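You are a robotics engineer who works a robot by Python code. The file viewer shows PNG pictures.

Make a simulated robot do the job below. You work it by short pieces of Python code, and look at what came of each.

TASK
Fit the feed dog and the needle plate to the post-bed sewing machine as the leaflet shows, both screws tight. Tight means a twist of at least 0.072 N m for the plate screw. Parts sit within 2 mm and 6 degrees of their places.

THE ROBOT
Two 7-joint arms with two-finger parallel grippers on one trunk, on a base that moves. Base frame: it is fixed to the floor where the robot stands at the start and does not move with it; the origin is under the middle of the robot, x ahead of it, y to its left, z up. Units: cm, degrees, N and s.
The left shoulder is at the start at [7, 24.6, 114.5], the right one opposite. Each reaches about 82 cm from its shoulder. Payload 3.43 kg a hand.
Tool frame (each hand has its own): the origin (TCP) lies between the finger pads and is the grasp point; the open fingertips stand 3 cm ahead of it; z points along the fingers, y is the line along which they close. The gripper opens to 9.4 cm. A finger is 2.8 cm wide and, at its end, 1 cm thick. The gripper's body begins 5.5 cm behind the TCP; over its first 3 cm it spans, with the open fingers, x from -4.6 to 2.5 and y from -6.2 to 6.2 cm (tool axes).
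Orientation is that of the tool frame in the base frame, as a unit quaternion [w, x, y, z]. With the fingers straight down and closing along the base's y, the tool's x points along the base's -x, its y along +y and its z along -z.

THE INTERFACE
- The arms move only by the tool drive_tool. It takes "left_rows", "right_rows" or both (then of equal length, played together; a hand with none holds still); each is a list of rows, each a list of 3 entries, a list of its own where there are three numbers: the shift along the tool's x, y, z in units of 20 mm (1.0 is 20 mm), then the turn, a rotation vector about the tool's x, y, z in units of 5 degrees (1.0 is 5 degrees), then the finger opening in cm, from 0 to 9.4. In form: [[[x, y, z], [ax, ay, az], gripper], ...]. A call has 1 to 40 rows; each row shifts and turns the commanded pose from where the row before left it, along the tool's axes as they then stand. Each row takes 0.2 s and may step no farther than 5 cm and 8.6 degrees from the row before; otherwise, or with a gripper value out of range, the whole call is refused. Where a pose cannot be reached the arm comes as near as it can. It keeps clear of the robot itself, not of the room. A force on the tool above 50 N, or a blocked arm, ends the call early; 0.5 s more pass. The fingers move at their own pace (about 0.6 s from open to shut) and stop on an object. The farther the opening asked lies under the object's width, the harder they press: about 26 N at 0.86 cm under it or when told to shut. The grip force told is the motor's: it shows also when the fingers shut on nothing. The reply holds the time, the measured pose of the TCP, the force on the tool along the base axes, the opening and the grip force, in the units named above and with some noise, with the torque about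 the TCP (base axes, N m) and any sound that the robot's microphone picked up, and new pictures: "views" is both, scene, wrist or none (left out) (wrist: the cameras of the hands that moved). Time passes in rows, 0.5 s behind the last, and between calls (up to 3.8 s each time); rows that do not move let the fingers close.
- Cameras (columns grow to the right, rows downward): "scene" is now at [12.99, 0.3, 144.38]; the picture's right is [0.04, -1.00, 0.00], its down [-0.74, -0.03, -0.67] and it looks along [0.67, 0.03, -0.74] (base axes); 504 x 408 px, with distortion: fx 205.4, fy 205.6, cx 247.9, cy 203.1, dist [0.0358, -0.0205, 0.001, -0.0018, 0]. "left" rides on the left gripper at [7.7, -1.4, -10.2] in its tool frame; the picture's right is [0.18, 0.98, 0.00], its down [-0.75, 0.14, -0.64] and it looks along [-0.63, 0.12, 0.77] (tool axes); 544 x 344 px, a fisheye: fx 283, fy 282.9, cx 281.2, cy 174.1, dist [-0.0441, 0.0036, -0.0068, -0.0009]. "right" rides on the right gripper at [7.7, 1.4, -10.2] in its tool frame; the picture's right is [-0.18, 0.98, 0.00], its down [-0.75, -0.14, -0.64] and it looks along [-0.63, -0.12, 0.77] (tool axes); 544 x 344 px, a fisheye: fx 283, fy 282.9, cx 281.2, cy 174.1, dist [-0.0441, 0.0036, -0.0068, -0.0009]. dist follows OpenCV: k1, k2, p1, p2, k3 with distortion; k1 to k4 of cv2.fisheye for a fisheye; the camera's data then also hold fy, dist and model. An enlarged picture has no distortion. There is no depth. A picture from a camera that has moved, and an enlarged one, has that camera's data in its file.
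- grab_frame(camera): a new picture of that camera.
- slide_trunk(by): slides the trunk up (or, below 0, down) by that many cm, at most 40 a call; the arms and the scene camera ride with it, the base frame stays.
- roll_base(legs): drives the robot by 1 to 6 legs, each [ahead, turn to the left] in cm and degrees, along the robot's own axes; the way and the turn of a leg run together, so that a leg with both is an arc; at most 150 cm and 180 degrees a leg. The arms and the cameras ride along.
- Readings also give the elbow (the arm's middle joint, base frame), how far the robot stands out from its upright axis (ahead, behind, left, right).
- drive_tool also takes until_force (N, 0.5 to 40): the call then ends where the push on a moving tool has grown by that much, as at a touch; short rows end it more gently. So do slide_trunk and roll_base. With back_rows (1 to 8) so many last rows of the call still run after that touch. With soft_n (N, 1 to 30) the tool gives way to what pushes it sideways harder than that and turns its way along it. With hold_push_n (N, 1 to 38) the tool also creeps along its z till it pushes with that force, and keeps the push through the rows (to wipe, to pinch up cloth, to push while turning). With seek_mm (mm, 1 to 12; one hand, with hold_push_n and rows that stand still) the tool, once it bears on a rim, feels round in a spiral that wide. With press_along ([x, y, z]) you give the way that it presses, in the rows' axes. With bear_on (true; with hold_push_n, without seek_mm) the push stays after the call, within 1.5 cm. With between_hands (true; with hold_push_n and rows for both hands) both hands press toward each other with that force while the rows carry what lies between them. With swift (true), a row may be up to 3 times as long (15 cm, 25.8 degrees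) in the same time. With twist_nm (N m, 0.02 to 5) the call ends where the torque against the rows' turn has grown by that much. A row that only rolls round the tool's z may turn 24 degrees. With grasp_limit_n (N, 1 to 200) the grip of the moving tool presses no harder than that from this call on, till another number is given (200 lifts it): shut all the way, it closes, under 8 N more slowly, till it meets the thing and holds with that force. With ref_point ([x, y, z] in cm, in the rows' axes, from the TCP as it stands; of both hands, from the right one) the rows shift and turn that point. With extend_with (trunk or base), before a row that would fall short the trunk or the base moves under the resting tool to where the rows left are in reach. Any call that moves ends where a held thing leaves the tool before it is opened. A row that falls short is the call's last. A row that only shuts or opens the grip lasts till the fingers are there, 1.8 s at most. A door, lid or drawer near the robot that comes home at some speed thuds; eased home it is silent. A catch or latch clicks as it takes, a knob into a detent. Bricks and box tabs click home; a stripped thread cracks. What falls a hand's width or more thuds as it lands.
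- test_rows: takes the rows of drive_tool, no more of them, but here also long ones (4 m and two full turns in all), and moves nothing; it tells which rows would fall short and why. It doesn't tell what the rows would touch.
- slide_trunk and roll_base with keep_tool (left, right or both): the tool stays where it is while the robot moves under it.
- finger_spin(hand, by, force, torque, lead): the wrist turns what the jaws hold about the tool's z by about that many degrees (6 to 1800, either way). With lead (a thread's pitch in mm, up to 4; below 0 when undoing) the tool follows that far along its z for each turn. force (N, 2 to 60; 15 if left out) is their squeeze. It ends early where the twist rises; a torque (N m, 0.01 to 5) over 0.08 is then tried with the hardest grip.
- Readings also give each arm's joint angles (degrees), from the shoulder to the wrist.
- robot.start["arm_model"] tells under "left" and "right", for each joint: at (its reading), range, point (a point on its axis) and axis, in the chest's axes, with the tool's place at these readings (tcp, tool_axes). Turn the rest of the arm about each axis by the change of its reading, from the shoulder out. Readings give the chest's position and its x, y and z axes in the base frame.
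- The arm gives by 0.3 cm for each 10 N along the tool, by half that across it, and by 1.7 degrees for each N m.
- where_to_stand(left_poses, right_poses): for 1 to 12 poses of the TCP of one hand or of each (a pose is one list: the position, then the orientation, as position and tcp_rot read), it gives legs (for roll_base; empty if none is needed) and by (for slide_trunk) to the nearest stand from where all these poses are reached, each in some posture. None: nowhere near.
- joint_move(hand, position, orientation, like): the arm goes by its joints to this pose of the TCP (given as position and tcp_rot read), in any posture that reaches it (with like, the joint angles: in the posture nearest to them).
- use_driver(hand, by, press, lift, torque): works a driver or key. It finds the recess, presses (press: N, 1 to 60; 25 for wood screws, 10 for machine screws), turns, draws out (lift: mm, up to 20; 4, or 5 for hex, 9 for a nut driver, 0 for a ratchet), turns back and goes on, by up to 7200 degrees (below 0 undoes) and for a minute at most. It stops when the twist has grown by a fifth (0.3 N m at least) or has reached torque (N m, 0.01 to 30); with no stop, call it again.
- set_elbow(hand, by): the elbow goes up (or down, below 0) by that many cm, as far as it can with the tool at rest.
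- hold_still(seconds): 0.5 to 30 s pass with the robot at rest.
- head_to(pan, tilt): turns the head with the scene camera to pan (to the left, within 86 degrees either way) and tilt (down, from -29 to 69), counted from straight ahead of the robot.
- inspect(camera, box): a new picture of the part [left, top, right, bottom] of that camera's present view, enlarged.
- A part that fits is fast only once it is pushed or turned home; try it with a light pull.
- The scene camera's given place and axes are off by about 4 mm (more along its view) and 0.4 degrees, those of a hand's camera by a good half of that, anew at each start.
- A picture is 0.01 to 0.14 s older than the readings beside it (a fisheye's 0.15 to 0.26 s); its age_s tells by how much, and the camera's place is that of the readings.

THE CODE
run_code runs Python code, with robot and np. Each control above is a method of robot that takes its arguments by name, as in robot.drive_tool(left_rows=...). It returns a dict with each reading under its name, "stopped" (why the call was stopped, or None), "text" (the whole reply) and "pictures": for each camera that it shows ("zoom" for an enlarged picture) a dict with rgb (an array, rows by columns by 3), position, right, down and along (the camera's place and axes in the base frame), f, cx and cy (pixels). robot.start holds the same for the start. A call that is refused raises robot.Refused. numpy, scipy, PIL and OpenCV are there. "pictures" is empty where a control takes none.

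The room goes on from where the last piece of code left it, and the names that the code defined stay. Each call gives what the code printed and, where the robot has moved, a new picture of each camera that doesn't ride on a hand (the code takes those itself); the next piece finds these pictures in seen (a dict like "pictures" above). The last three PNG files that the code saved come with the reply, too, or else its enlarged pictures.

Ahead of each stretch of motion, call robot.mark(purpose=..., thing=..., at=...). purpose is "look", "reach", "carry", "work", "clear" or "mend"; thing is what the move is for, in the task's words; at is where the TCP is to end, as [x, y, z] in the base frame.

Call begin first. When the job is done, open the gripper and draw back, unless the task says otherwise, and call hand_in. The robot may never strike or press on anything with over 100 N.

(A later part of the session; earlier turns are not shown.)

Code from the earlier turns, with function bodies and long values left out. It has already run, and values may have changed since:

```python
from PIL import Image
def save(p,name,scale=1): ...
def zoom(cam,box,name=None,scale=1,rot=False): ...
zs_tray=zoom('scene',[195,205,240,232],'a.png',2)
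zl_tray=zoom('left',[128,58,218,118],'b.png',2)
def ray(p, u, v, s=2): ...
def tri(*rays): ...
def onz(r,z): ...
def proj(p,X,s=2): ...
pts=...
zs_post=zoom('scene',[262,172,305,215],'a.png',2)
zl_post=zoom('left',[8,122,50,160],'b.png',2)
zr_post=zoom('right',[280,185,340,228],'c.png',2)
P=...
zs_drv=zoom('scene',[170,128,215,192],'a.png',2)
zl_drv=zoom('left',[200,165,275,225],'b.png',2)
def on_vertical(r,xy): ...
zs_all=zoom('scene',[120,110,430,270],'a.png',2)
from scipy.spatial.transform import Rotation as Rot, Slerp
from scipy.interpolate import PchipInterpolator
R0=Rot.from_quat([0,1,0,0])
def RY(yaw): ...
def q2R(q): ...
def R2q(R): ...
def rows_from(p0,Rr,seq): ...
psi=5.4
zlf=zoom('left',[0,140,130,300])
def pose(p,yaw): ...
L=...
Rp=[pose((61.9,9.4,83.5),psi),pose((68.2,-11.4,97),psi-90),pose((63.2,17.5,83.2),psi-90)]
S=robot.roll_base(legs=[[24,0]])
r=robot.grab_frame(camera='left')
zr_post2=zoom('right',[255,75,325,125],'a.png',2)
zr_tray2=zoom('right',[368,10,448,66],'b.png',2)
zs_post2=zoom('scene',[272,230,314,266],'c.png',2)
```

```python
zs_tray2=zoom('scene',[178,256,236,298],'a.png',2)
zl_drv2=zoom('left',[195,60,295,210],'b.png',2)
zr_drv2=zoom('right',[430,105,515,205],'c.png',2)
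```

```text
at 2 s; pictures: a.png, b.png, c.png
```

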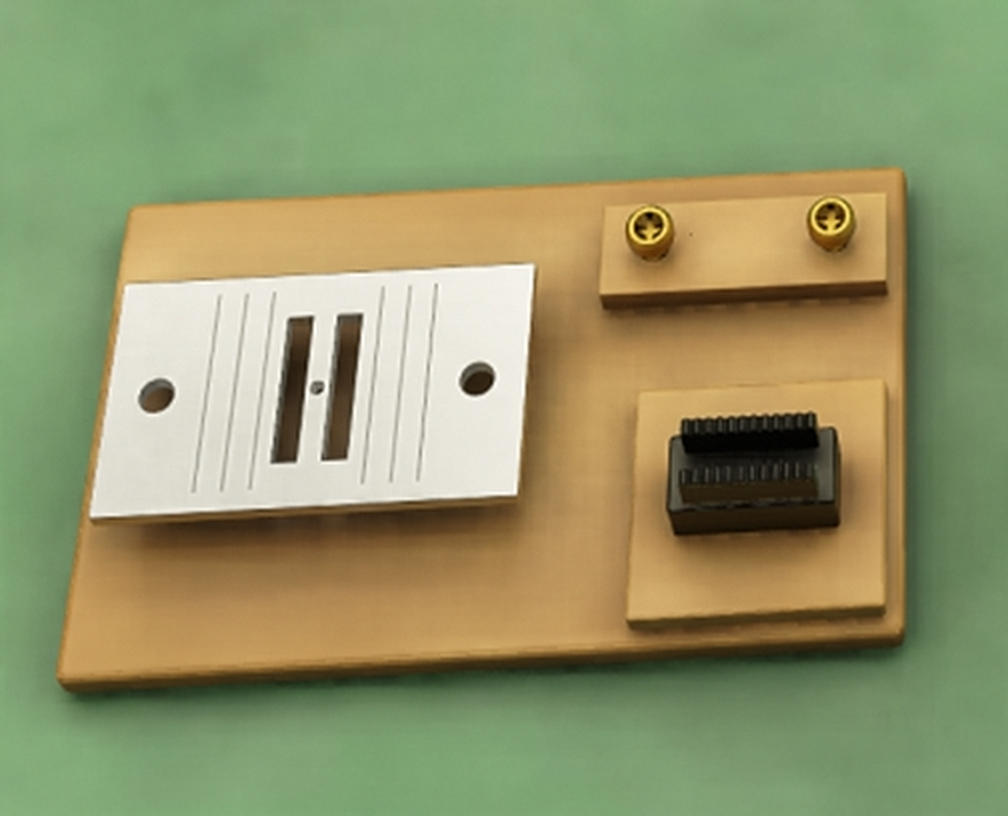

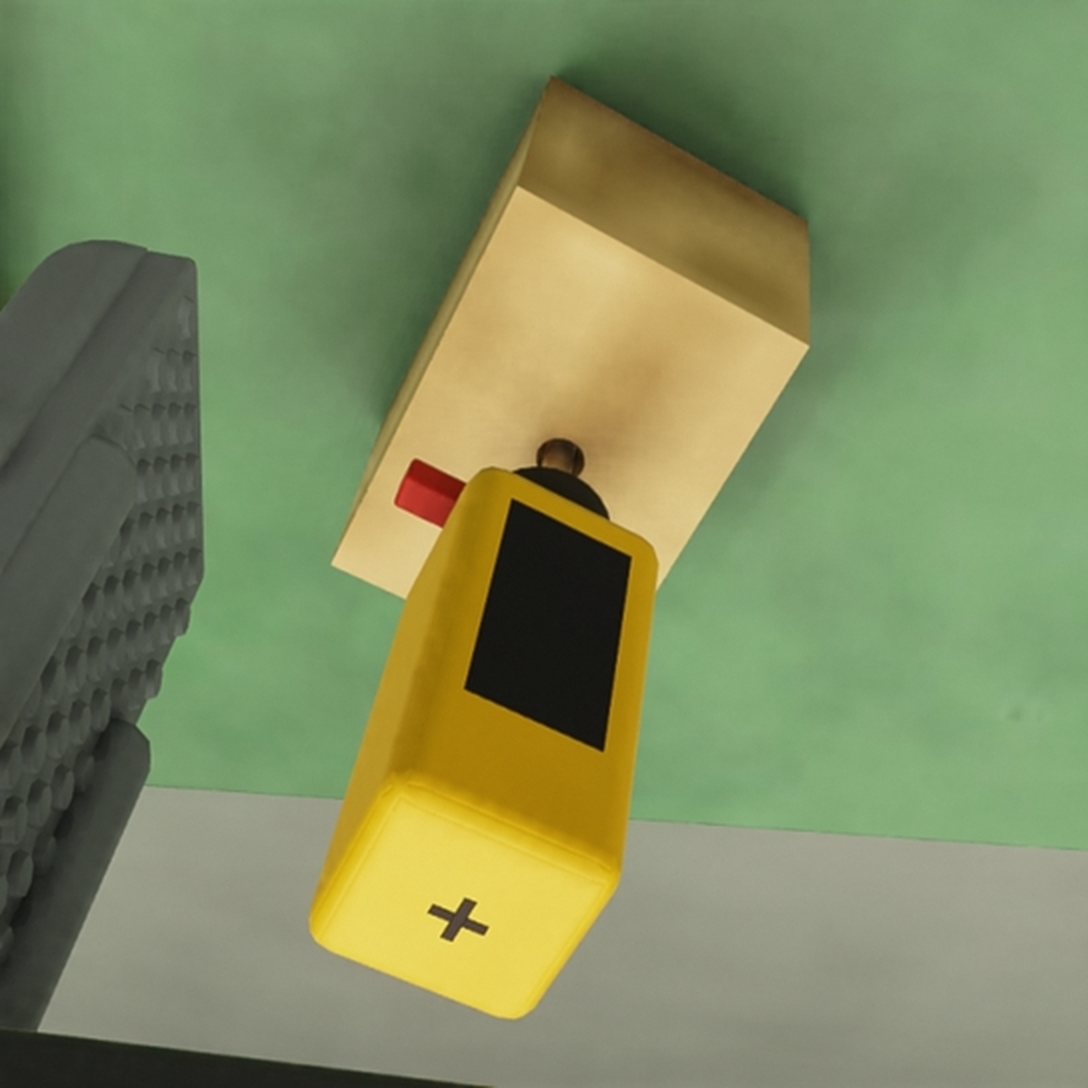

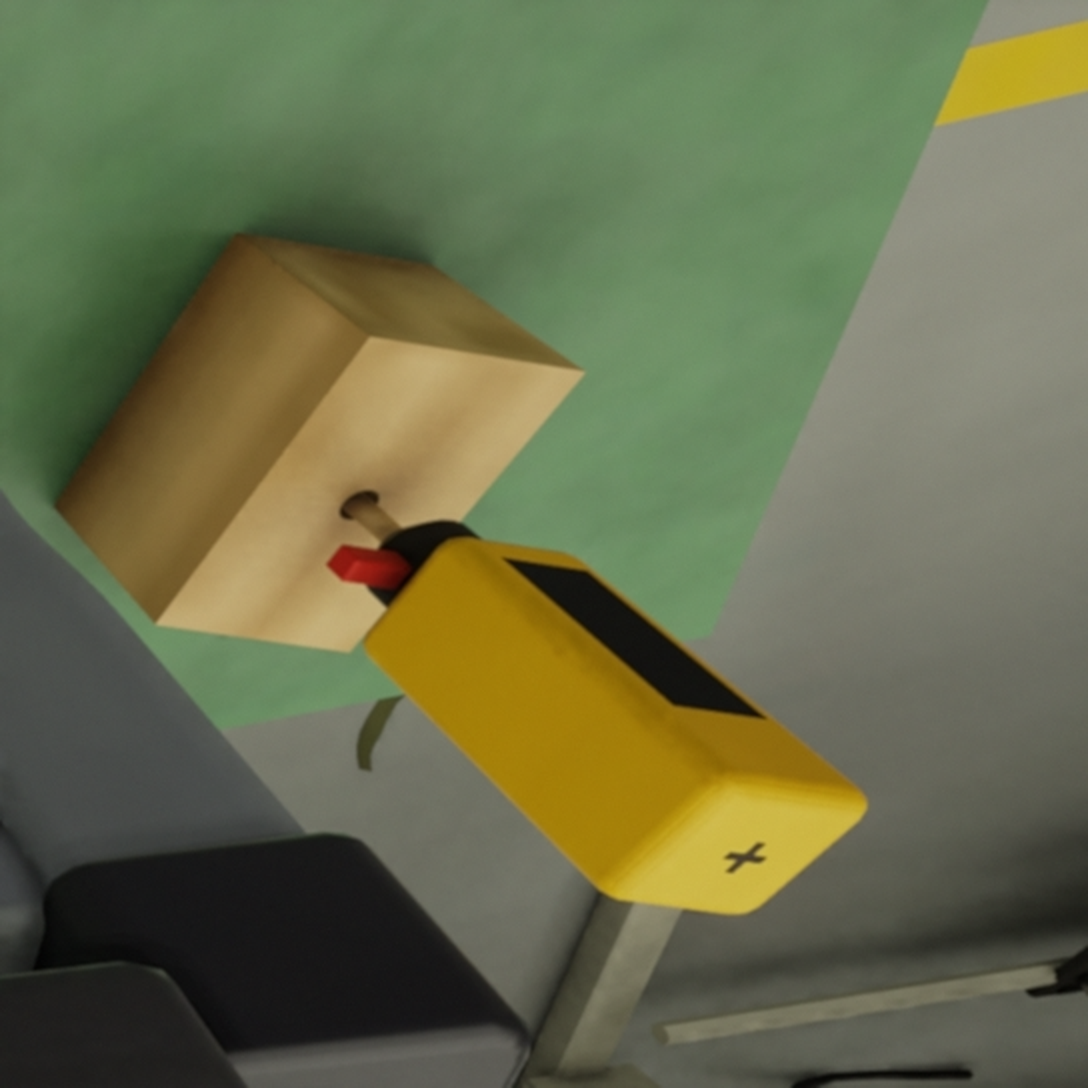

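```python
from scipy.optimize import least_squares
OBS=[]
def add(p,cam,d,s=2,sig=2.0):
    for k,uv in d.items():
        if uv is not None: OBS.append((p,cam,k,uv,s,sig))
add(zs_tray,'scene',{k:v[0] for k,v in pts.items() if 'tooth' not in k and 'tray' not in k})
add(zl_tray,'left',{k:v[1] for k,v in pts.items() if 'tooth' not in k and 'tray' not in k})
add(zs_tray,'scene',{'plate farR':(532,262),'plate needle':(311,365)})
for i,(z,c) in enumerate(((zs_post,'scene'),(zl_post,'left'),(zr_post,'right'))): add(z,c,{k:v[i] for k,v in P.items()})
add(zr_post2,'right',{'holeL':(821,555),'holeR':(253,704),'bossL nearL':(881,391),'bossL nearR':(701,439),'bossL farL':(941,666),'bossL farR':(766,712),
 'bossR nearL':(296,548),'bossR nearR':(124,594),'bossR farL':(378,809),'bossR farR':(215,852),'rim nearL':(587,379),'rim nearR':(384,434),'rim farL':(672,709),'rim farR':(480,759),'rim bot nearL':(584,363),'bolt farL':(909,333),'bolt nearR':(99,96),
 'floor farL':(634,677),'floor farR':(497,712)})
add(zs_post2,'scene',{'holeL':(274,269),'holeR':(743,247),'bossL nearL':(220,380),'bossL nearR':(367,373),'bossL farL':(183,170),'bossL farR':(324,164),
 'bossR nearL':(700,356),'bossR nearR':(844,349),'bossR farL':(644,149),'bossR farR':(784,142),'rim nearL':(433,450),'rim nearR':(607,441),'rim farL':(380,191),'rim farR':(545,183),'rim bot nearL':(432,465),'bolt farL':(46,522),'bossL bot nearL':(206,448),'bossL bot nearR':(348,441),
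 'floor farL':(410,225),'floor farR':(521,220)})
add(zr_tray2,'right',{'plate holeL':(835,530),'plate holeR':(523,621),'plate nearL':(906,388),'plate nearR':(483,514),'plate farL':(866,637),'plate farR':(470,748),'plate needle':(677,576),
 'screwL':(365,807),'screwR':(197,854),'dogblock nearL':(367,425),'dogblock nearR':(127,497),'dog body top nearL':(346,529),'dog body top nearR':(189,577),'dog bot nearR':(173,566),'dog body top farR':(191,647)})
add(zs_tray2,'scene',{'plate holeL':(156,395),'plate holeR':(477,379),'plate nearL':(90,519),'plate nearR':(517,494),'plate farL':(126,284),'plate farR':(536,264),'plate needle':(317,387),
 'screwL':(649,227),'screwR':(831,217),'dogblock nearL':(627,620),'dogblock nearR':(886,606),'dog body top nearL':(667,511),'dog body top nearR':(839,502),'dog bot nearL':(673,534),'dog bot nearR':(839,526),'dog body top farR':(837,427)})
add(zs_drv,'scene',{'blk top nearL':(341,566),'blk top nearR':(512,614),'blk bot nearR':(546,759),'blk bot nearL':(385,710),'blk bot farR':(691,590),'blk top farR':(663,443),'blk hole':(505,502),'drv top':(413,108),'pad TL':(363,218),'pad TR':(432,235),'pad BL':(405,383),'pad BR':(470,401)})
add(zl_drv,'left',{'blk top nearL':(861,750),'blk top nearR':(409,575),'blk bot nearR':(477,250),'blk bot nearL':(886,421)})
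add(zl_drv2,'left',{'blk top nearL':(809,347),'blk top nearR':(518,185),'blk bot nearR':(552,75),'blk bot nearL':(808,222),'blk top farR':(331,564),'blk hole':(561,459),'drv top':(458,919),'pad TL':(603,752),'pad TR':(464,688),'pad BL':(632,557),'pad BR':(512,498)})
add(zr_drv2,'right',{'blk top nearL':(585,371),'blk top nearR':(369,336),'blk bot nearR':(237,234),'blk bot farR':(54,503),'blk top farR':(157,624),'blk hole':(360,505),'drv top':(745,857),'pad TL':(767,718),'pad TR':(675,705),'pad BL':(583,571),'pad BR':(502,558)})
CAMS=['scene','left','right']
def camR(p):
    M=np.array([p['right'],p['down'],p['along']],float).T
    U,_,Vt=np.linalg.svd(M); return U@Vt
def vkey(p,c): return (c,)+tuple(np.round(p['position'],2))+tuple(np.round(p['along'],3))
MOUNT={c:np.zeros(6) for c in CAMS}; VIEW={}; PT={}
TOOLOBS=[]   # (pic,cam,point in nominal camera axes,uv,s,sig)
def corr(p,c,m=None,v=None):
    m=MOUNT[c] if m is None else m
    if v is None: v=VIEW.get(vkey(p,c),np.zeros(6))
    R=camR(p); e=m+v
    return np.array(p['position'])+R@e[:3], R@Rot.from_rotvec(np.radians(e[3:])).as_matrix()
def cp(p,c,v=None):
    o,R=corr(p,c,v=v); q=dict(p); q.update(position=o,right=R[:,0],down=R[:,1],along=R[:,2]); return q
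def ba(extra=None,verbose=True,vs=(0.04,0.07)):
    names=sorted({o[2] for o in OBS}); 
    names=[n for n in names if len({vkey(o[0],o[1]) for o in OBS if o[2]==n})>=2]
    obs=[o for o in OBS if o[2] in names]
    views=sorted({vkey(o[0],o[1]) for o in obs})
    X0=[tri(*[ray(o[0],*o[3],o[4]) for o in obs if o[2]==n])[0] for n in names]
    x0=np.concatenate([np.zeros(18+6*len(views)),np.ravel(X0)])
    groups={}
    for o in obs: groups.setdefault(id(o[0]),[]).append(o)
    G=[(g[0][0],camR(g[0][0]),CAMS.index(g[0][1]),views.index(vkey(g[0][0],g[0][1])),[names.index(o[2]) for o in g],np.array([(np.array(o[3])+0.5)/o[4]-0.5 for o in g]),np.array([o[5]/o[4] for o in g])) for g in groups.values()]
    def f(x):
        M=x[:18].reshape(3,6);V=x[18:18+6*len(views)].reshape(-1,6);X=x[18+6*len(views):].reshape(-1,3)
        r=[]
        for p,R,ci,vi,idx,uv,sg in G:
            e=M[ci]+V[vi]; o=p['position']+R@e[:3]; Rc=R@Rot.from_rotvec(np.radians(e[3:])).as_matrix()
            d=(X[idx]-o)@Rc
            r.append(((np.array([p['cx'],p['cy']])+p['f']*d[:,:2]/d[:,2:]-uv)/sg[:,None]).ravel())
        r.append((M/np.array([[.3,.3,.5,.3,.3,.3],[.17,.17,.25,.2,.2,.2],[.17,.17,.25,.2,.2,.2]])).ravel())
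        r.append((V/np.array([vs[0]]*3+[vs[1]]*3)).ravel())
        for p,c,Xc,uv,s,sg in TOOLOBS:
            e=M[CAMS.index(c)]; d=(Xc-e[:3])@Rot.from_rotvec(np.radians(e[3:])).as_matrix()
            r.append(((np.array([p['cx'],p['cy']])+p['f']*d[:2]/d[2]+0.5)*s-0.5-uv)/sg)
        if extra: r.append(np.ravel(extra(dict(zip(names,X)))))
        return np.concatenate(r)
    sol=least_squares(f,x0,loss='soft_l1'); x=sol.x
    cov=np.linalg.inv(sol.jac.T@sol.jac); sd=np.sqrt(np.diag(cov))
    for i,c in enumerate(CAMS): MOUNT[c]=x[6*i:6*i+6]; print(c,MOUNT[c],'sd',sd[6*i:6*i+6])
    for i,v in enumerate(views): VIEW[v]=x[18+6*i:24+6*i]
    for i,n in enumerate(names): PT[n]=x[18+6*len(views)+3*i:][:3]
    n=sum(len(g[4]) for g in G)*2; print('rms',np.sqrt(np.mean(sol.fun[:n]**2)))
    if verbose:
        for i,n in enumerate(names): print(n,PT[n],sd[18+6*len(views)+3*i:][:3])
    for o in obs:
        e=proj(cp(o[0],o[1]),PT[o[2]],o[4])-o[3]
        if np.linalg.norm(e)>2.5*o[5]: print('big',o[1],o[2],e)
ba()
```

```text
scene [-0.066 -0.241 -0.13   0.004  0.261 -0.138] sd [0.164 0.2   0.192 0.125 0.151 0.137]
left [0.019 0.104 0.01  0.039 0.122 0.089] sd [0.14  0.176 0.179 0.135 0.158 0.134]
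right [-0.079 -0.223  0.05  -0.048 -0.025 -0.097] sd [0.143 0.19  0.18  0.121 0.134 0.13 ]
rms 0.3973826745954786
blk bot farR [92.074 23.181 78.037] [0.337 0.239 0.352]
blk bot nearL [84.847 33.446 77.899] [0.249 0.202 0.27 ]
blk bot nearR [82.468 26.876 77.929] [0.231 0.196 0.25 ]
blk hole [88.578 28.397 84.9  ] [0.24  0.191 0.25 ]
blk top farR [92.325 23.32  84.904] [0.248 0.191 0.249]
blk top nearL [84.863 33.463 84.858] [0.233 0.19  0.242]
blk top nearR [82.467 26.871 84.879] [0.222 0.183 0.234]
bolt farL [70.631 -6.95  83.722] [0.215 0.183 0.25 ]
bolt nearR [ 66.032 -16.056  83.709] [0.207 0.19  0.244]
bossL bot nearL [66.542 -7.83  93.151] [0.197 0.169 0.217]
bossL bot nearR [66.68  -9.575 93.181] [0.198 0.17  0.219]
bossL farL [69.435 -7.537 94.857] [0.198 0.167 0.216]
bossL farR [69.58  -9.311 94.896] [0.199 0.168 0.218]
bossL nearL [66.511 -7.81  94.822] [0.195 0.166 0.214]
bossL nearR [66.668 -9.567 94.823] [0.196 0.167 0.216]
bossR farL [ 69.964 -13.349  94.863] [0.202 0.172 0.222]
bossR farR [ 70.113 -15.1    94.908] [0.203 0.175 0.225]
bossR nearL [ 67.045 -13.622  94.833] [0.199 0.171 0.221]
bossR nearR [ 67.21  -15.383  94.836] [0.2   0.173 0.223]
dog body top farR [63.054  7.769 80.797] [0.209 0.185 0.292]
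dog body top nearL [61.54  10.664 80.529] [0.199 0.179 0.228]
dog body top nearR [61.832  7.673 80.52 ] [0.199 0.18  0.229]
dog bot nearL [61.502 10.658 79.52 ] [0.201 0.181 0.233]
dog bot nearR [61.804  7.706 79.472] [0.2   0.181 0.23 ]
dogblock nearL [60.047 11.32  79.299] [0.199 0.18  0.23 ]
dogblock nearR [60.467  6.775 79.302] [0.2   0.182 0.23 ]
drv top [ 88.478  28.258 100.612] [0.228 0.165 0.216]
floor farL [ 69.764 -10.624  93.288] [0.223 0.173 0.282]
floor farR [ 70.001 -12.103  93.095] [0.223 0.175 0.281]
holeL [68.056 -8.564 94.843] [0.197 0.167 0.216]
holeR [ 68.598 -14.375  94.842] [0.201 0.173 0.223]
pad BL [87.064 30.266 91.06 ] [0.232 0.181 0.238]
pad BR [86.118 27.823 91.128] [0.226 0.177 0.232]
pad TL [86.944 30.211 97.6  ] [0.227 0.17  0.224]
pad TR [86.047 27.776 97.598] [0.221 0.167 0.219]
plate farL [65.531 21.437 80.132] [0.204 0.182 0.233]
plate farR [66.183 13.824 80.207] [0.208 0.183 0.245]
plate holeL [63.438 20.351 80.144] [0.202 0.181 0.232]
plate holeR [63.957 14.542 80.181] [0.201 0.18  0.23 ]
plate nearL [61.185 21.047 80.111] [0.2   0.181 0.232]
plate nearR [61.881 13.457 80.122] [0.2   0.179 0.23 ]
plate needle [63.711 17.453 80.124] [0.205 0.184 0.241]
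rim bot nearL [ 66.391 -10.594  93.183] [0.198 0.17  0.219]
rim farL [ 70.1   -10.261  93.507] [0.206 0.171 0.231]
rim farR [ 70.266 -12.345  93.55 ] [0.203 0.174 0.224]
rim nearL [ 66.384 -10.578  93.559] [0.198 0.17  0.22 ]
rim nearR [ 66.606 -12.676  93.516] [0.199 0.172 0.222]
screwL [66.932 11.78  80.381] [0.204 0.181 0.232]
screwR [67.256  8.378 80.358] [0.205 0.181 0.233]
at 2 s; pictures: none, as the robot has not moved
```

```python
from PIL import ImageDraw
def draw(p,name,marks=None,lines=None,s=2,gain=1.0,gamma=1.0):
    a=p['rgb'].astype(float)/255; a=np.clip(a*gain,0,1)**gamma
    im=Image.fromarray((a*255).astype(np.uint8)).resize((int(p['rgb'].shape[1]*s),int(p['rgb'].shape[0]*s)),Image.LANCZOS); d=ImageDraw.Draw(im)
    for X in (marks or []):
        u,v=proj(p,X,s); d.line([u-6,v,u+6,v],fill=(255,0,0)); d.line([u,v-6,u,v+6],fill=(255,0,0))
    for L in (lines or []):
        d.line([tuple(proj(p,X,s)) for X in L],fill=(0,255,255))
    im.save(name)
pR=np.array(S['right_position']);RR=q2R(S['right_tcp_rot'])
zf1=zoom('right',[155,115,215,180]); zf2=zoom('right',[350,85,410,150])
print(RR.inv().apply(zf1['position']-pR), RR.inv().apply(zf1['along']),RR.inv().apply(zf1['right']),RR.inv().apply(zf1['down']))
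for z,n,sy in ((zf1,'a.png',-1),(zf2,'b.png',1)):
    draw(z,n,marks=[pR+RR.apply([x,sy*4.7,3]) for x in (-1.4,0,1.4)]+[pR+RR.apply([x,sy*4.7,2]) for x in (-1.4,0,1.4)],gamma=0.7)
```

```text
[  7.611   1.45  -10.245] [-0.631 -0.119  0.767] [-0.185  0.983  0.001] [-0.754 -0.142 -0.642]
at 2 s; pictures: a.png, b.png
```

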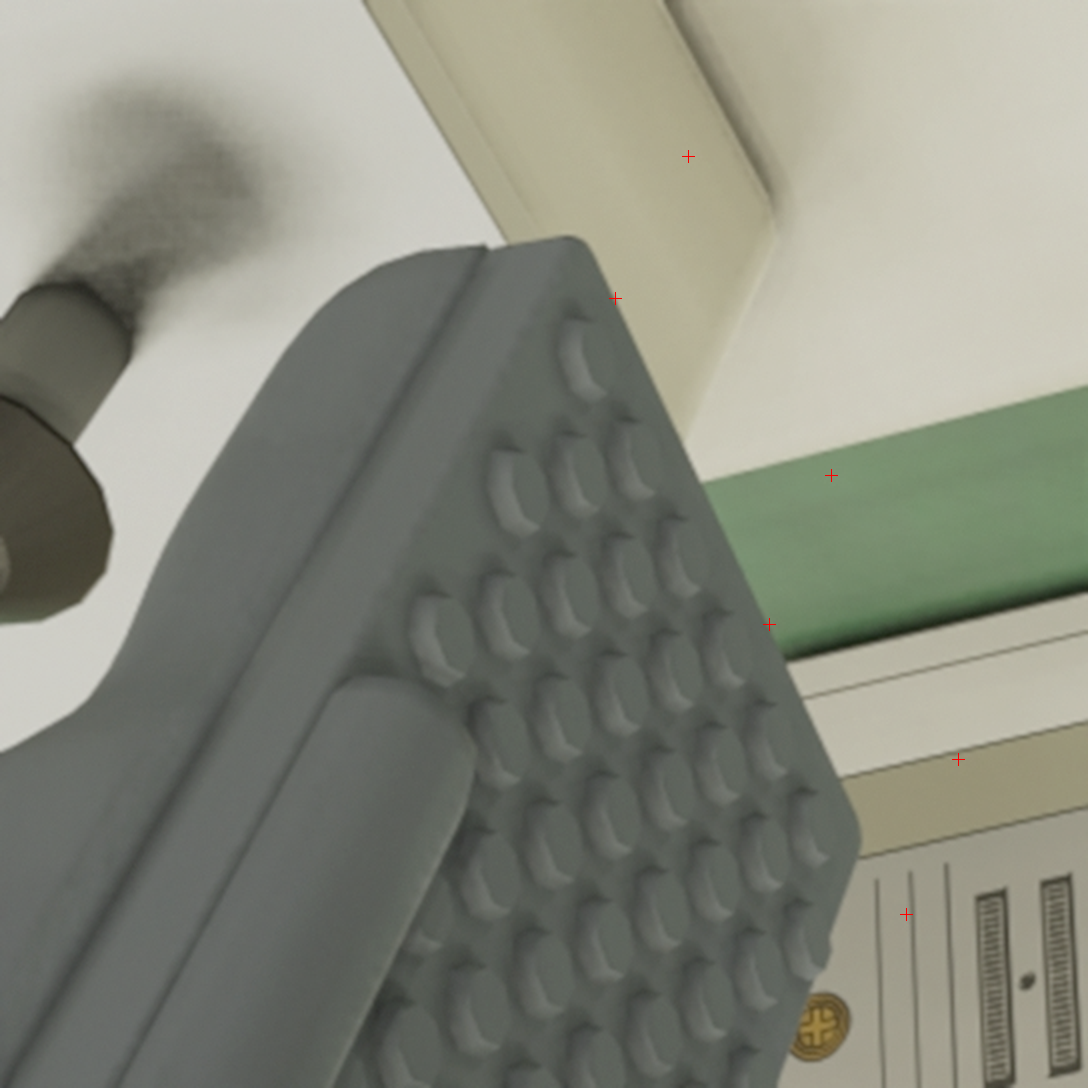

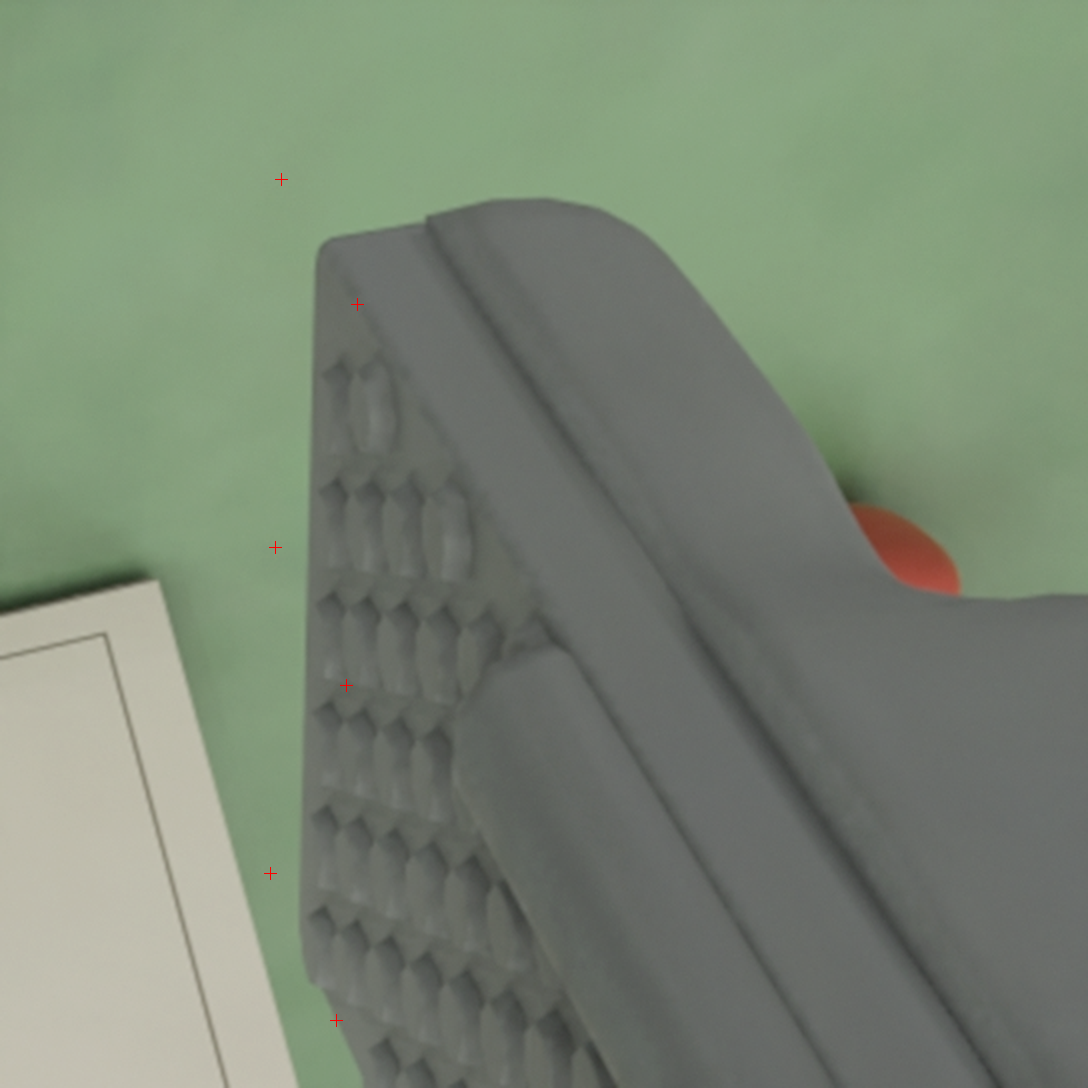

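```python
ST={'S':S}
CMD={}
def cur(h):
    S=ST['S']; return np.array(S[h+'_position'],float),q2R(S[h+'_tcp_rot'])
GR={'left':9.4,'right':9.4}
def plan(h,wps,g=None,step=3.0,rstep=7.5,nmin=2,start=None,gfrac=(0,0.7)):
    p0,Ra=start if start is not None else cur(h)
    Pp=np.array([p0]+[np.array(w[0],float) for w in wps]); Rs=[Ra]+[w[1] for w in wps]
    seg=[max(np.linalg.norm(Pp[i+1]-Pp[i])/step,np.degrees((Rs[i].inv()*Rs[i+1]).magnitude())/rstep,1e-3) for i in range(len(wps))]
    t=np.concatenate([[0],np.cumsum(seg)]); fp=PchipInterpolator(t,Pp); sl=Slerp(t,Rot.concatenate(Rs))
    g0=GR[h]; g=g0 if g is None else g
    n=max(nmin,int(np.ceil(t[-1]+1.5)))
    while True:
        w=np.ones(n)
        if n>=5: w[0]=.45;w[1]=.85;w[-1]=.3;w[-2]=.7
        elif n>=3: w[0]=.7;w[-1]=.5
        s=np.cumsum(w)/w.sum()
        seq=[(fp(min(x*t[-1],t[-1])),sl(min(x*t[-1],t[-1])),g0+(g-g0)*np.clip((x-gfrac[0])/(gfrac[1]-gfrac[0]),0,1)) for x in s]
        rows=rows_from(p0,Ra,seq)
        if max(np.linalg.norm(r[0]) for r in rows)*2<=min(4.9,step*1.35) and max(np.linalg.norm(r[1]) for r in rows)*5<=8.4: break
        n+=1
    return rows
def brief(S,h):
    R=q2R(S[h+'_tcp_rot']); e=(R*R0.inv()).as_euler('xyz',degrees=True)
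    print(h,'t',S['t'],'pos',S[h+'_position'],'rpy',e.round(2),'F',S[h+'_contact_force'],'T',S[h+'_ft_torque'],'w',S[h+'_width'],'gf',S[h+'_grip_force'],'stopped',S['stopped'],'J',S[h+'_joint angles'],'chest',S['chest position'])
def drive(h,rows,full=False,**kw):
    S=robot.drive_tool(**{h+'_rows':rows},**kw); ST['S']=S; GR[h]=rows[-1][2]
    if full: print(S['text'])
    else:
        brief(S,h)
        known=('t:','left_','right_','trunk travel','robot x','stands out','chest','head pan')
        for l in S['text'].split('\n'):
            if not l.startswith(known): print('  >',l)
    return S
psi=5.4
dogc=np.array([62.38,9.235])
tgt=np.array([dogc[0],dogc[1],88.0])
rows=plan('right',[((61.5,5.5,103),RY(psi*0.8)),(tgt,RY(psi))],g=4.6,step=3.5)
print(len(rows),robot.test_rows(right_rows=rows)['text'])
robot.mark(purpose='reach',thing='feed dog',at=[62.4,9.2,83.0])
S=drive('right',rows)
r=robot.grab_frame(camera='right'); save(r['pictures']['right'],'b.png',2)
```

```text
14 every row is in reach
right t 5.8 pos [62.25, 9.21, 87.97] rpy [-0.24 -0.22  5.5 ] F [-0.2, -0.1, 0.5] T [-0.03, -0.03, 0.05] w 4.59 gf 0.1 stopped None J [109.5, -3.6, 61.3, 94.8, 89.9, 70.9, -117.0] chest [23.77, -0.03, 114.54]
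  > right joints allow a turn about the tool's z of: [290.0, -50.0]
at 6 s; pictures: scene, b.png
```

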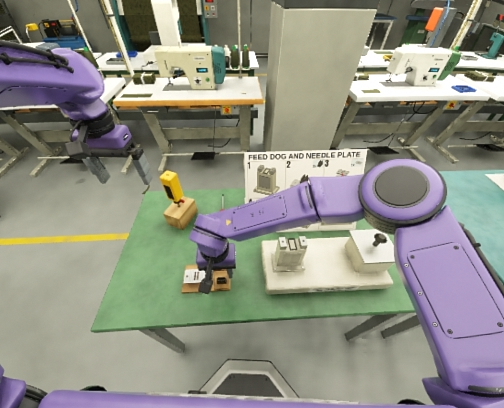

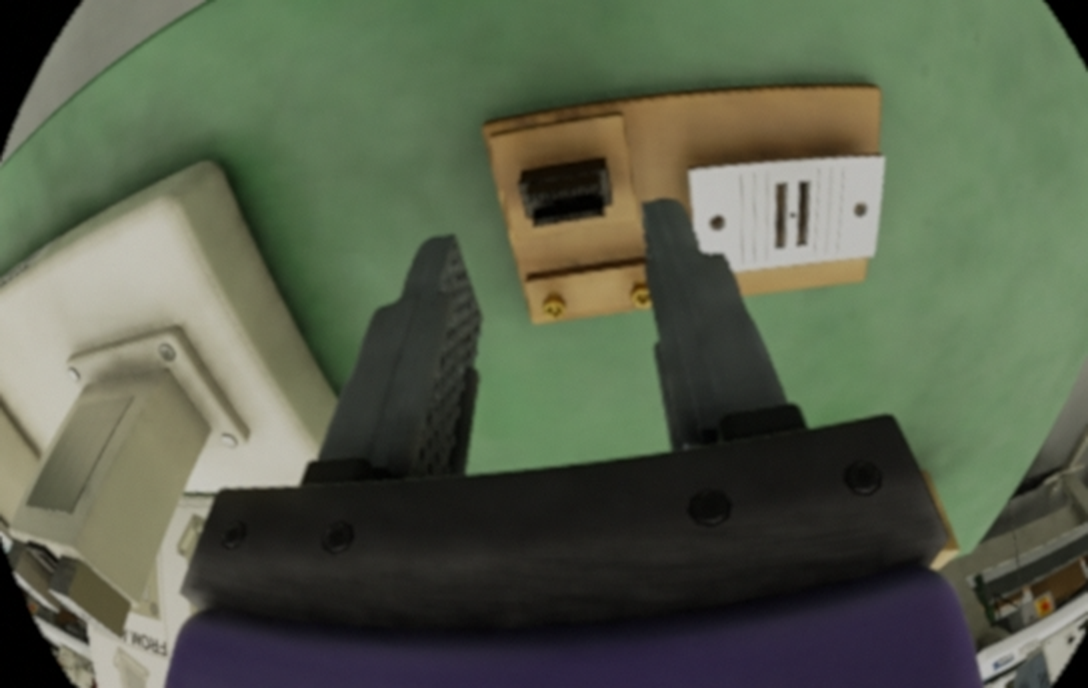

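```python
S_h1=S
zr3=zoom('right',[235,50,335,165]); draw(zr3,'a.png',gamma=0.6)
zr3b=zoom('right',[335,60,450,145]); draw(zr3b,'b.png')
zr3c=zoom('right',[200,85,350,175]); draw(zr3c,'c.png',gamma=0.7)
pR,RR=cur('right')
print(RR.inv().apply(zr3['position']-pR), RR.inv().apply(zr3['along']),RR.inv().apply(zr3['right']),RR.inv().apply(zr3['down']))
```

```text
[  7.703   1.456 -10.306] [-0.63  -0.116  0.767] [-0.181  0.983 -0.   ] [-0.755 -0.139 -0.641]
at 6 s; pictures: a.png, b.png, c.png
```

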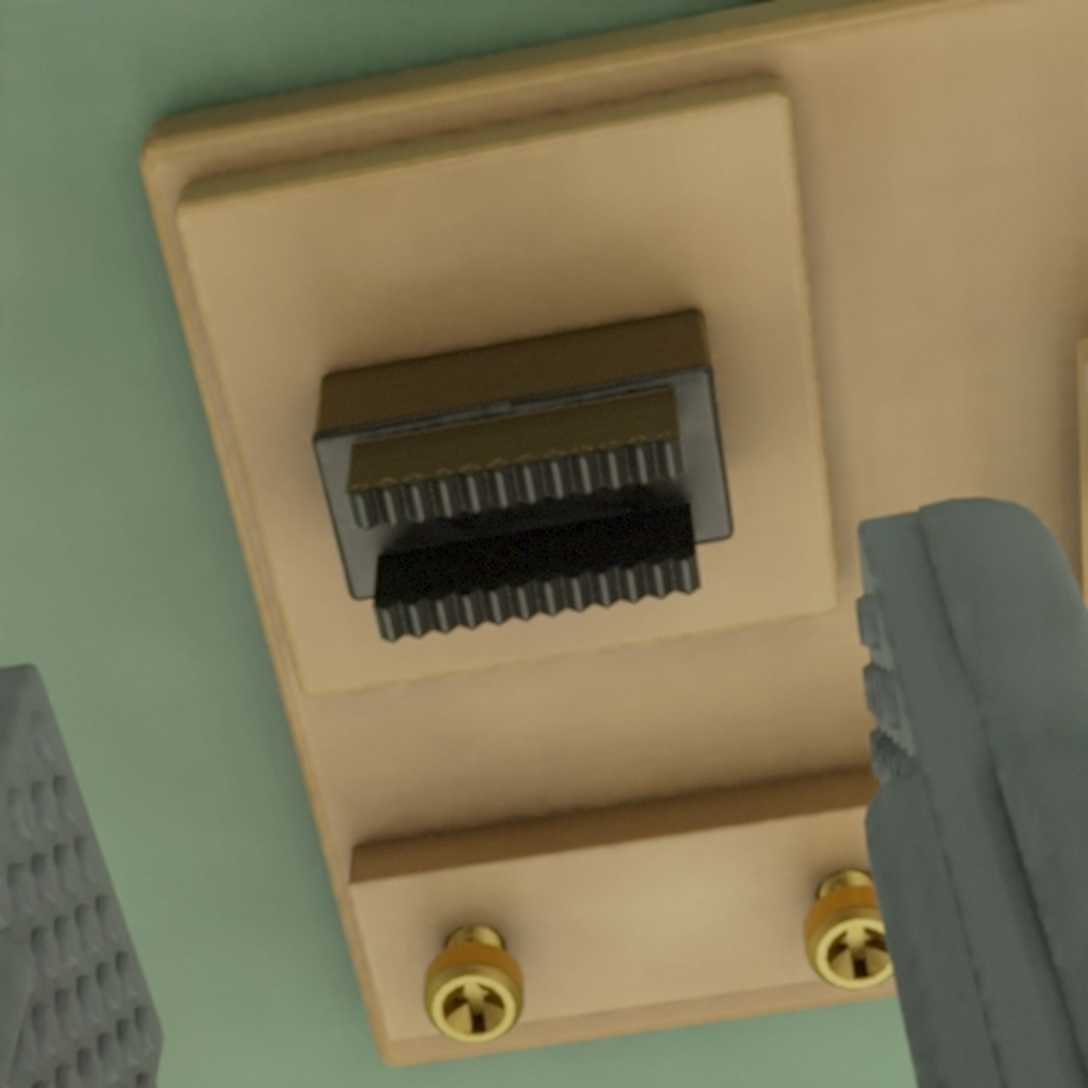

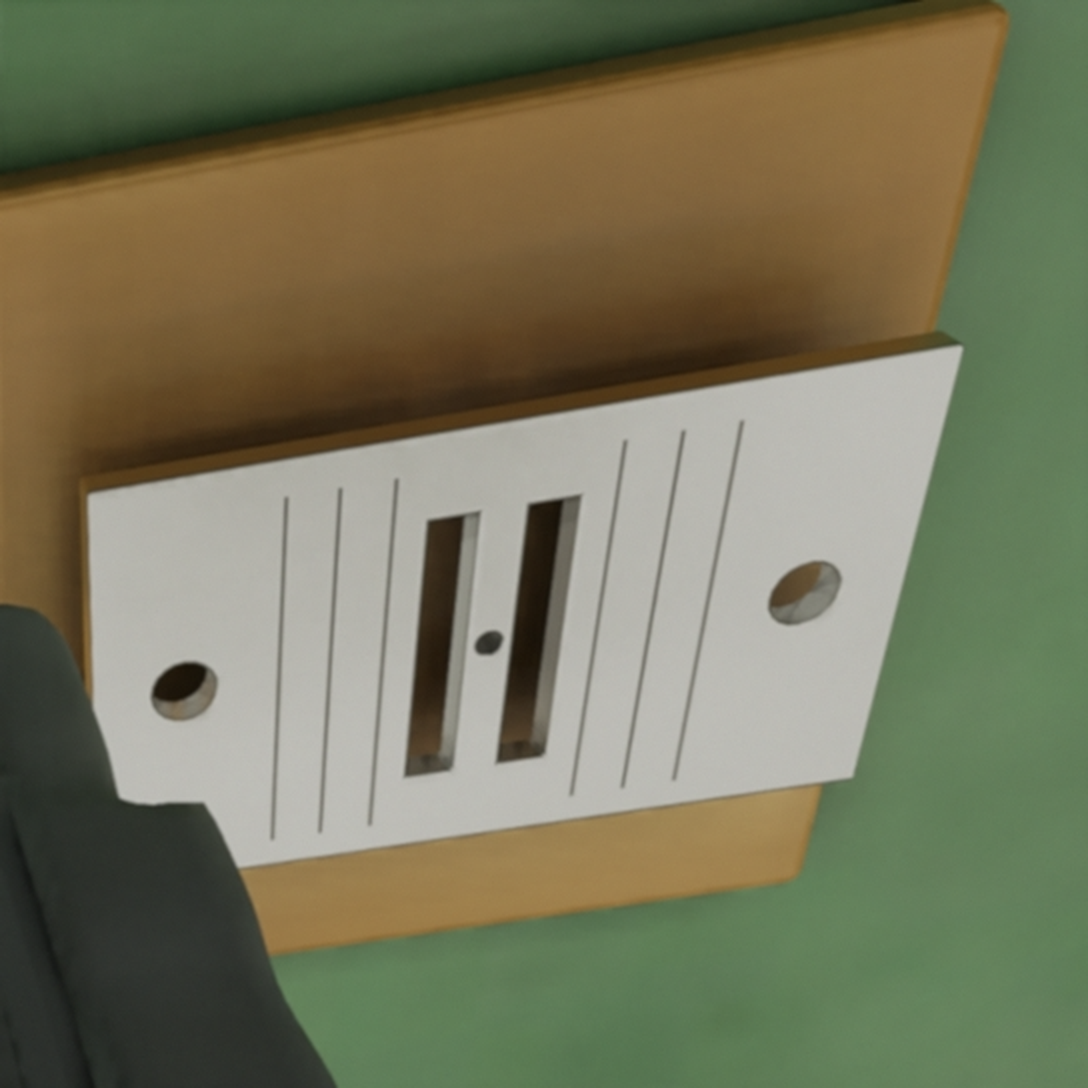

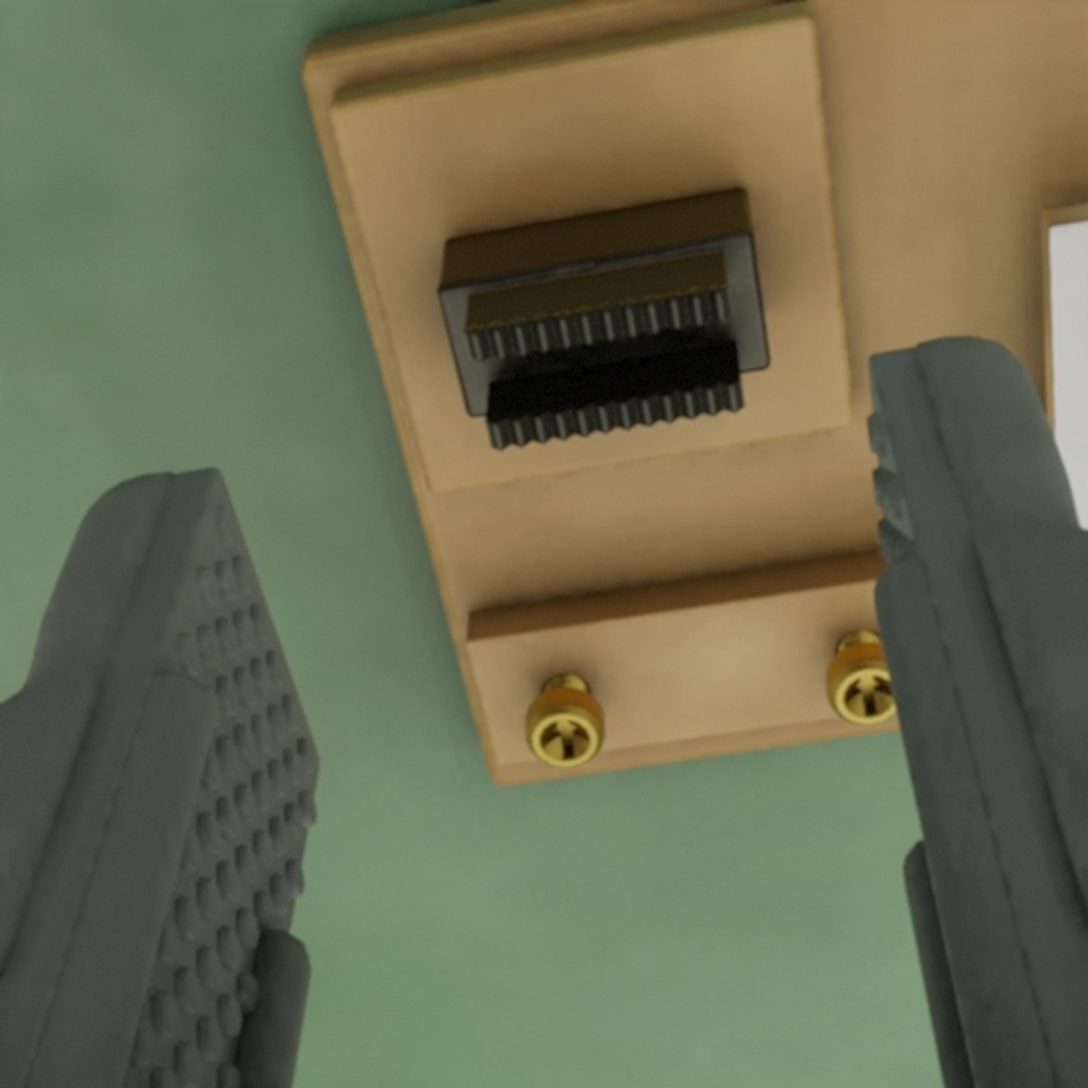

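```python
add(zr3,'right',{'dog body top nearL':(712,367),'dog body top nearR':(313,435),'dog body top farR':(353,600),'dog body top farL':(734,537),'dog bot nearL':(702,307),'dog bot nearR':(322,376),'screwR':(474,1007),'screwL':(857,953),'dogblock nearL':(789,91),'dogblock nearR':(178,212),'sblk nearR':(350,882),'dogblock farR':(303,695),'dogblock farL':(836,608)},sig=3)
add(zr3b,'right',{'plate holeL':(805,592),'plate holeR':(184,690),'plate nearL':(963,347),'plate nearR':(88,493),'plate farL':(853,777),'plate needle':(488,642),
 'slotL nearL':(582,494),'slotL nearR':(528,503),'slotL farL':(544,756),'slotL farR':(497,763),'slotR nearL':(482,511),'slotR nearR':(428,520),'slotR farL':(452,770),'slotR farR':(404,777)})
add(zs_tray2,'scene',{'dog body top farL':(672,435),'sblk nearR':(887,282),'dogblock farR':(885,379),'dogblock farL':(639,393),'slotL nearL':(270,464),'slotL nearR':(296,462),'slotL farL':(289,318),'slotL farR':(314,316),'slotR nearL':(321,461),'slotR nearR':(347,459),'slotR farL':(338,315),'slotR farR':(363,313)})
add(zr_tray2,'right',{'sblk nearR':(135,812),'dogblock farR':(133,718),'dogblock farL':(360,652),'slotL nearL':(724,488),'slotL nearR':(699,495),'slotL farL':(704,641),'slotL farR':(680,648),'slotR nearL':(675,503),'slotR nearR':(649,510),'slotR farL':(657,655),'slotR farR':(633,662)})
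ba(verbose=False)
for n in sorted(PT):
    if n.startswith(('dog','plate','screw','slot','hole','sblk')): print(n,PT[n])
# nominal mounts in tool frame
def nomR(h):
    sg=1 if h=='right' else -1
    M=np.array([[-0.1835*sg,0.983,0.0],[-0.7545,-0.1408*sg,-0.641],[-0.630,-0.1176*sg,0.7676]]).T
    U,_,Vt=np.linalg.svd(M); return U@Vt
def nomP(h): return np.array([7.68,1.43 if h=='right' else -1.43,-10.25])
def toolpic(p,h,m=None):
    m=MOUNT[h] if m is None else m
    R=nomR(h); q=dict(p); Rc=R@Rot.from_rotvec(np.radians(m[3:])).as_matrix()
    q.update(position=nomP(h)+R@m[:3],right=Rc[:,0],down=Rc[:,1],along=Rc[:,2]); return q
def sh(r,dy): return (r[0]-np.array([0,dy,0]),r[1])
for m in (np.zeros(6),None):
    print('+y near',tri(sh(ray(toolpic(zf2,'right',m),316,240),4.695),sh(ray(toolpic(zr3c,'right',m),869,355),2.295)))
    print('-y near',tri(sh(ray(toolpic(zf1,'right',m),583,233),-4.695),sh(ray(toolpic(zr3c,'right',m),218,466),-2.295)))
    print('-y far',tri(sh(ray(toolpic(zf1,'right',m),866,838),-4.695),sh(ray(toolpic(zr3c,'right',m),321,767),-2.295)))
```

```text
scene [-0.042 -0.294 -0.085 -0.077  0.148 -0.125] sd [0.158 0.187 0.206 0.109 0.122 0.117]
left [-0.012  0.07  -0.102  0.104  0.233  0.083] sd [0.132 0.161 0.196 0.136 0.15  0.117]
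right [-0.074 -0.207  0.151  0.046  0.113 -0.069] sd [0.134 0.172 0.203 0.104 0.104 0.111]
rms 0.3952663324799655
dog body top farL [62.807 10.883 80.539]
dog body top farR [62.943  7.915 80.825]
dog body top nearL [61.375 10.747 80.724]
dog body top nearR [61.665  7.773 80.704]
dog bot nearL [61.326 10.74  79.717]
dog bot nearR [61.634  7.798 79.667]
dogblock farL [63.952 11.758 79.611]
dogblock farR [64.375  7.245 79.626]
dogblock nearL [59.875 11.41  79.509]
dogblock nearR [60.328  6.871 79.503]
holeL [67.915 -8.428 94.947]
holeR [ 68.456 -14.211  94.943]
plate farL [65.324 21.49  80.363]
plate farR [65.996 13.904 80.407]
plate holeL [63.243 20.406 80.358]
plate holeR [63.777 14.612 80.372]
plate nearL [61.009 21.097 80.343]
plate nearR [61.709 13.534 80.323]
plate needle [63.529 17.517 80.322]
sblk nearR [66.244  7.401 79.668]
screwL [66.746 11.861 80.588]
screwR [67.071  8.475 80.562]
slotL farL [64.837 18.324 80.319]
slotL farR [64.884 17.869 80.315]
slotL nearL [62.12  18.11  80.269]
slotL nearR [62.147 17.617 80.316]
slotR farL [64.925 17.428 80.318]
slotR farR [64.969 16.961 80.319]
slotR nearL [62.196 17.203 80.301]
slotR nearR [62.231 16.715 80.325]
+y near (array([ 1.537, -0.028,  2.401]), [0.003, 0.003])
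-y near (array([ 1.552, -0.198,  2.38 ]), [0.0, 0.0])
-y far (array([-1.204, -0.196,  2.356]), [0.017, 0.017])
+y near (array([ 1.626, -0.066,  2.648]), [0.005, 0.005])
-y near (array([ 1.62 , -0.238,  2.645]), [0.002, 0.002])
-y far (array([-1.138, -0.23 ,  2.623]), [0.016, 0.016])
at 6 s; pictures: none, as the robot has not moved
```

```python
FING={'right':np.array([0.172,-0.113,2.38])}
def fing_tool(h,m=None):
    m=MOUNT[h] if m is None else m
    R=nomR(h); Xc=R.T@(FING[h]-nomP(h))
    return nomP(h)+R@m[:3]+R@Rot.from_rotvec(np.radians(m[3:])).apply(Xc)
import inspect as _i
def ba(extra=None,verbose=True,vs=(0.04,0.07)):
    names=sorted({o[2] for o in OBS}); 
    names=[n for n in names if len({vkey(o[0],o[1]) for o in OBS if o[2]==n})>=2]
    obs=[o for o in OBS if o[2] in names]
    views=sorted({vkey(o[0],o[1]) for o in obs})
    X0=[tri(*[ray(o[0],*o[3],o[4]) for o in obs if o[2]==n])[0] for n in names]
    x0=np.concatenate([np.zeros(18+6*len(views)),np.ravel(X0)])
    groups={}
    for o in obs: groups.setdefault(id(o[0]),[]).append(o)
    G=[(g[0][0],camR(g[0][0]),CAMS.index(g[0][1]),views.index(vkey(g[0][0],g[0][1])),[names.index(o[2]) for o in g],np.array([(np.array(o[3])+0.5)/o[4]-0.5 for o in g]),np.array([o[5]/o[4] for o in g])) for g in groups.values()]
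    def f(x):
        M=x[:18].reshape(3,6);V=x[18:18+6*len(views)].reshape(-1,6);X=x[18+6*len(views):].reshape(-1,3)
        r=[]
        for p,R,ci,vi,idx,uv,sg in G:
            e=M[ci]+V[vi]; o=p['position']+R@e[:3]; Rc=R@Rot.from_rotvec(np.radians(e[3:])).as_matrix()
            d=(X[idx]-o)@Rc
            r.append(((np.array([p['cx'],p['cy']])+p['f']*d[:,:2]/d[:,2:]-uv)/sg[:,None]).ravel())
        r.append((M/np.array([[.3,.3,.5,.3,.3,.3],[.2,.2,.35,.22,.22,.22],[.2,.2,.35,.22,.22,.22]])).ravel())
        r.append((V/np.array([vs[0]]*3+[vs[1]]*3)).ravel())
        for h in FING: r.append((fing_tool(h,M[CAMS.index(h)])-[0,0,3])/np.array([0.05,0.03,0.25]))
        if extra: r.append(np.ravel(extra(dict(zip(names,X)))))
        return np.concatenate(r)
    sol=least_squares(f,x0); x=sol.x
    cov=np.linalg.inv(sol.jac.T@sol.jac); sd=np.sqrt(np.diag(cov))
    for i,c in enumerate(CAMS): MOUNT[c]=x[6*i:6*i+6]; print(c,MOUNT[c],'sd',sd[6*i:6*i+6])
    for i,v in enumerate(views): VIEW[v]=x[18+6*i:24+6*i]
    for i,n in enumerate(names): PT[n]=x[18+6*len(views)+3*i:][:3]
    n=sum(len(g[4]) for g in G)*2; print('rms',np.sqrt(np.mean(sol.fun[:n]**2)),'view rms',np.sqrt(np.mean(np.array([VIEW[v] for v in views])**2,0)),'fing',{h:fing_tool(h) for h in FING})
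    if verbose:
        for i,n in enumerate(names): print(n,PT[n],sd[18+6*len(views)+3*i:][:3])
    for o in obs:
        e=proj(cp(o[0],o[1]),PT[o[2]],o[4])-o[3]
        if np.linalg.norm(e)>2.5*o[5]: print('big',o[1],o[2],e)
OBS[:]=[o for o in OBS if not(o[2]=='dog body top farL' and o[1]=='scene')]
ba(verbose=False)
for n in sorted(PT):
    if n.startswith(('dog','plate','screw','hole','sblk')): print(n,PT[n])
q=cp(zr3,'right'); zt=(PT['dog body top nearL'][2]+PT['dog body top nearR'][2])/2
C=[onz(ray(q,*uv),zt) for uv in [(712,367),(313,435),(353,600),(734,537)]]
C=np.array(C); print(C,C.mean(0)); d=C[0]-C[1]+C[3]-C[2]; print('yaw',np.degrees(np.arctan2(-d[0],d[1])),np.linalg.norm(d)/2,np.linalg.norm(C[2]-C[1]+C[3]-C[0])/2)
def tool_from_pic(p,h,v=True):
    # hand pose implied by the picture's camera data (with the view's fitted noise)
    e=VIEW.get(vkey(p,h),np.zeros(6)) if v else np.zeros(6)
    R=camR(p); o=p['position']+R@e[:3]; Rc=R@Rot.from_rotvec(np.radians(e[3:])).as_matrix()
    Rt=Rc@nomR(h).T; return o-Rt@nomP(h),Rot.from_matrix(Rt)
tp,tR=tool_from_pic(zr3,'right'); print(tp,(tR*R0.inv()).as_euler('xyz',degrees=True))
```

```text
scene [-0.127 -0.339  0.218 -0.085  0.091 -0.118] sd [0.116 0.127 0.137 0.098 0.107 0.109]
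left [0.07  0.126 0.17  0.103 0.293 0.087] sd [0.099 0.117 0.136 0.112 0.12  0.111]
right [ 0.092 -0.174  0.441  0.064  0.17  -0.061] sd [0.037 0.095 0.117 0.094 0.088 0.104]
rms 0.39796549229380057 view rms [0.008 0.02  0.025 0.041 0.025 0.019] fing {'right': array([ 0.015, -0.008,  2.839])}
dog body top farL [62.807 10.883 80.539]
dog body top farR [63.161  8.082 80.633]
dog body top nearL [61.591 10.915 80.534]
dog body top nearR [61.882  7.94  80.513]
dog bot nearL [61.541 10.909 79.528]
dog bot nearR [61.851  7.967 79.477]
dogblock farL [64.168 11.929 79.42 ]
dogblock farR [64.591  7.415 79.435]
dogblock nearL [60.094 11.578 79.315]
dogblock nearR [60.549  7.037 79.307]
holeL [68.144 -8.268 94.741]
holeR [ 68.688 -14.049  94.732]
plate farL [65.535 21.661 80.18 ]
plate farR [66.211 14.075 80.217]
plate holeL [63.456 20.576 80.174]
plate holeR [63.991 14.782 80.184]
plate nearL [61.219 21.264 80.162]
plate nearR [61.924 13.703 80.133]
plate needle [63.743 17.688 80.134]
sblk nearR [66.46   7.573 79.477]
screwL [66.962 12.032 80.398]
screwR [67.287  8.647 80.37 ]
[[61.594 10.911 80.523]
 [61.864  7.948 80.523]
 [63.215  8.077 80.523]
 [62.936 11.039 80.523]] [62.402  9.494 80.523]
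yaw 5.294534261689445 2.9749177953840413 1.3526231357129381
[62.262  9.248 88.006] [-0.229 -0.232  5.598]
at 6 s; pictures: none, as the robot has not moved
```

```python
rows=plan('right',[((62.40,9.49,82.88),RY(5.3))],g=4.0,step=1.6,start=(tp,tR))
S=drive('right',rows)
zr4=zoom('right',[215,85,345,190]); 
q=cp(zr4,'right')
draw(q,'a.png',gamma=0.6,marks=list(C))
tp,tR=tool_from_pic(zr4,'right'); print(tp,(tR*R0.inv()).as_euler('xyz',degrees=True))
```

```text
right t 7.3 pos [62.58, 9.49, 82.89] rpy [ 0.22 -0.12  5.16] F [0.0, 0.6, -0.2] T [-0.01, 0.01, 0.01] w 3.97 gf 0.1 stopped None J [104.2, -6.7, 56.9, 91.0, 88.5, 65.5, -114.7] chest [23.91, 0.18, 114.48]
  > right joints allow a turn about the tool's z of: [290.0, -50.0]
[62.462  9.46  82.855] [ 0.233 -0.156  5.231]
at 7 s; pictures: scene, a.png
```

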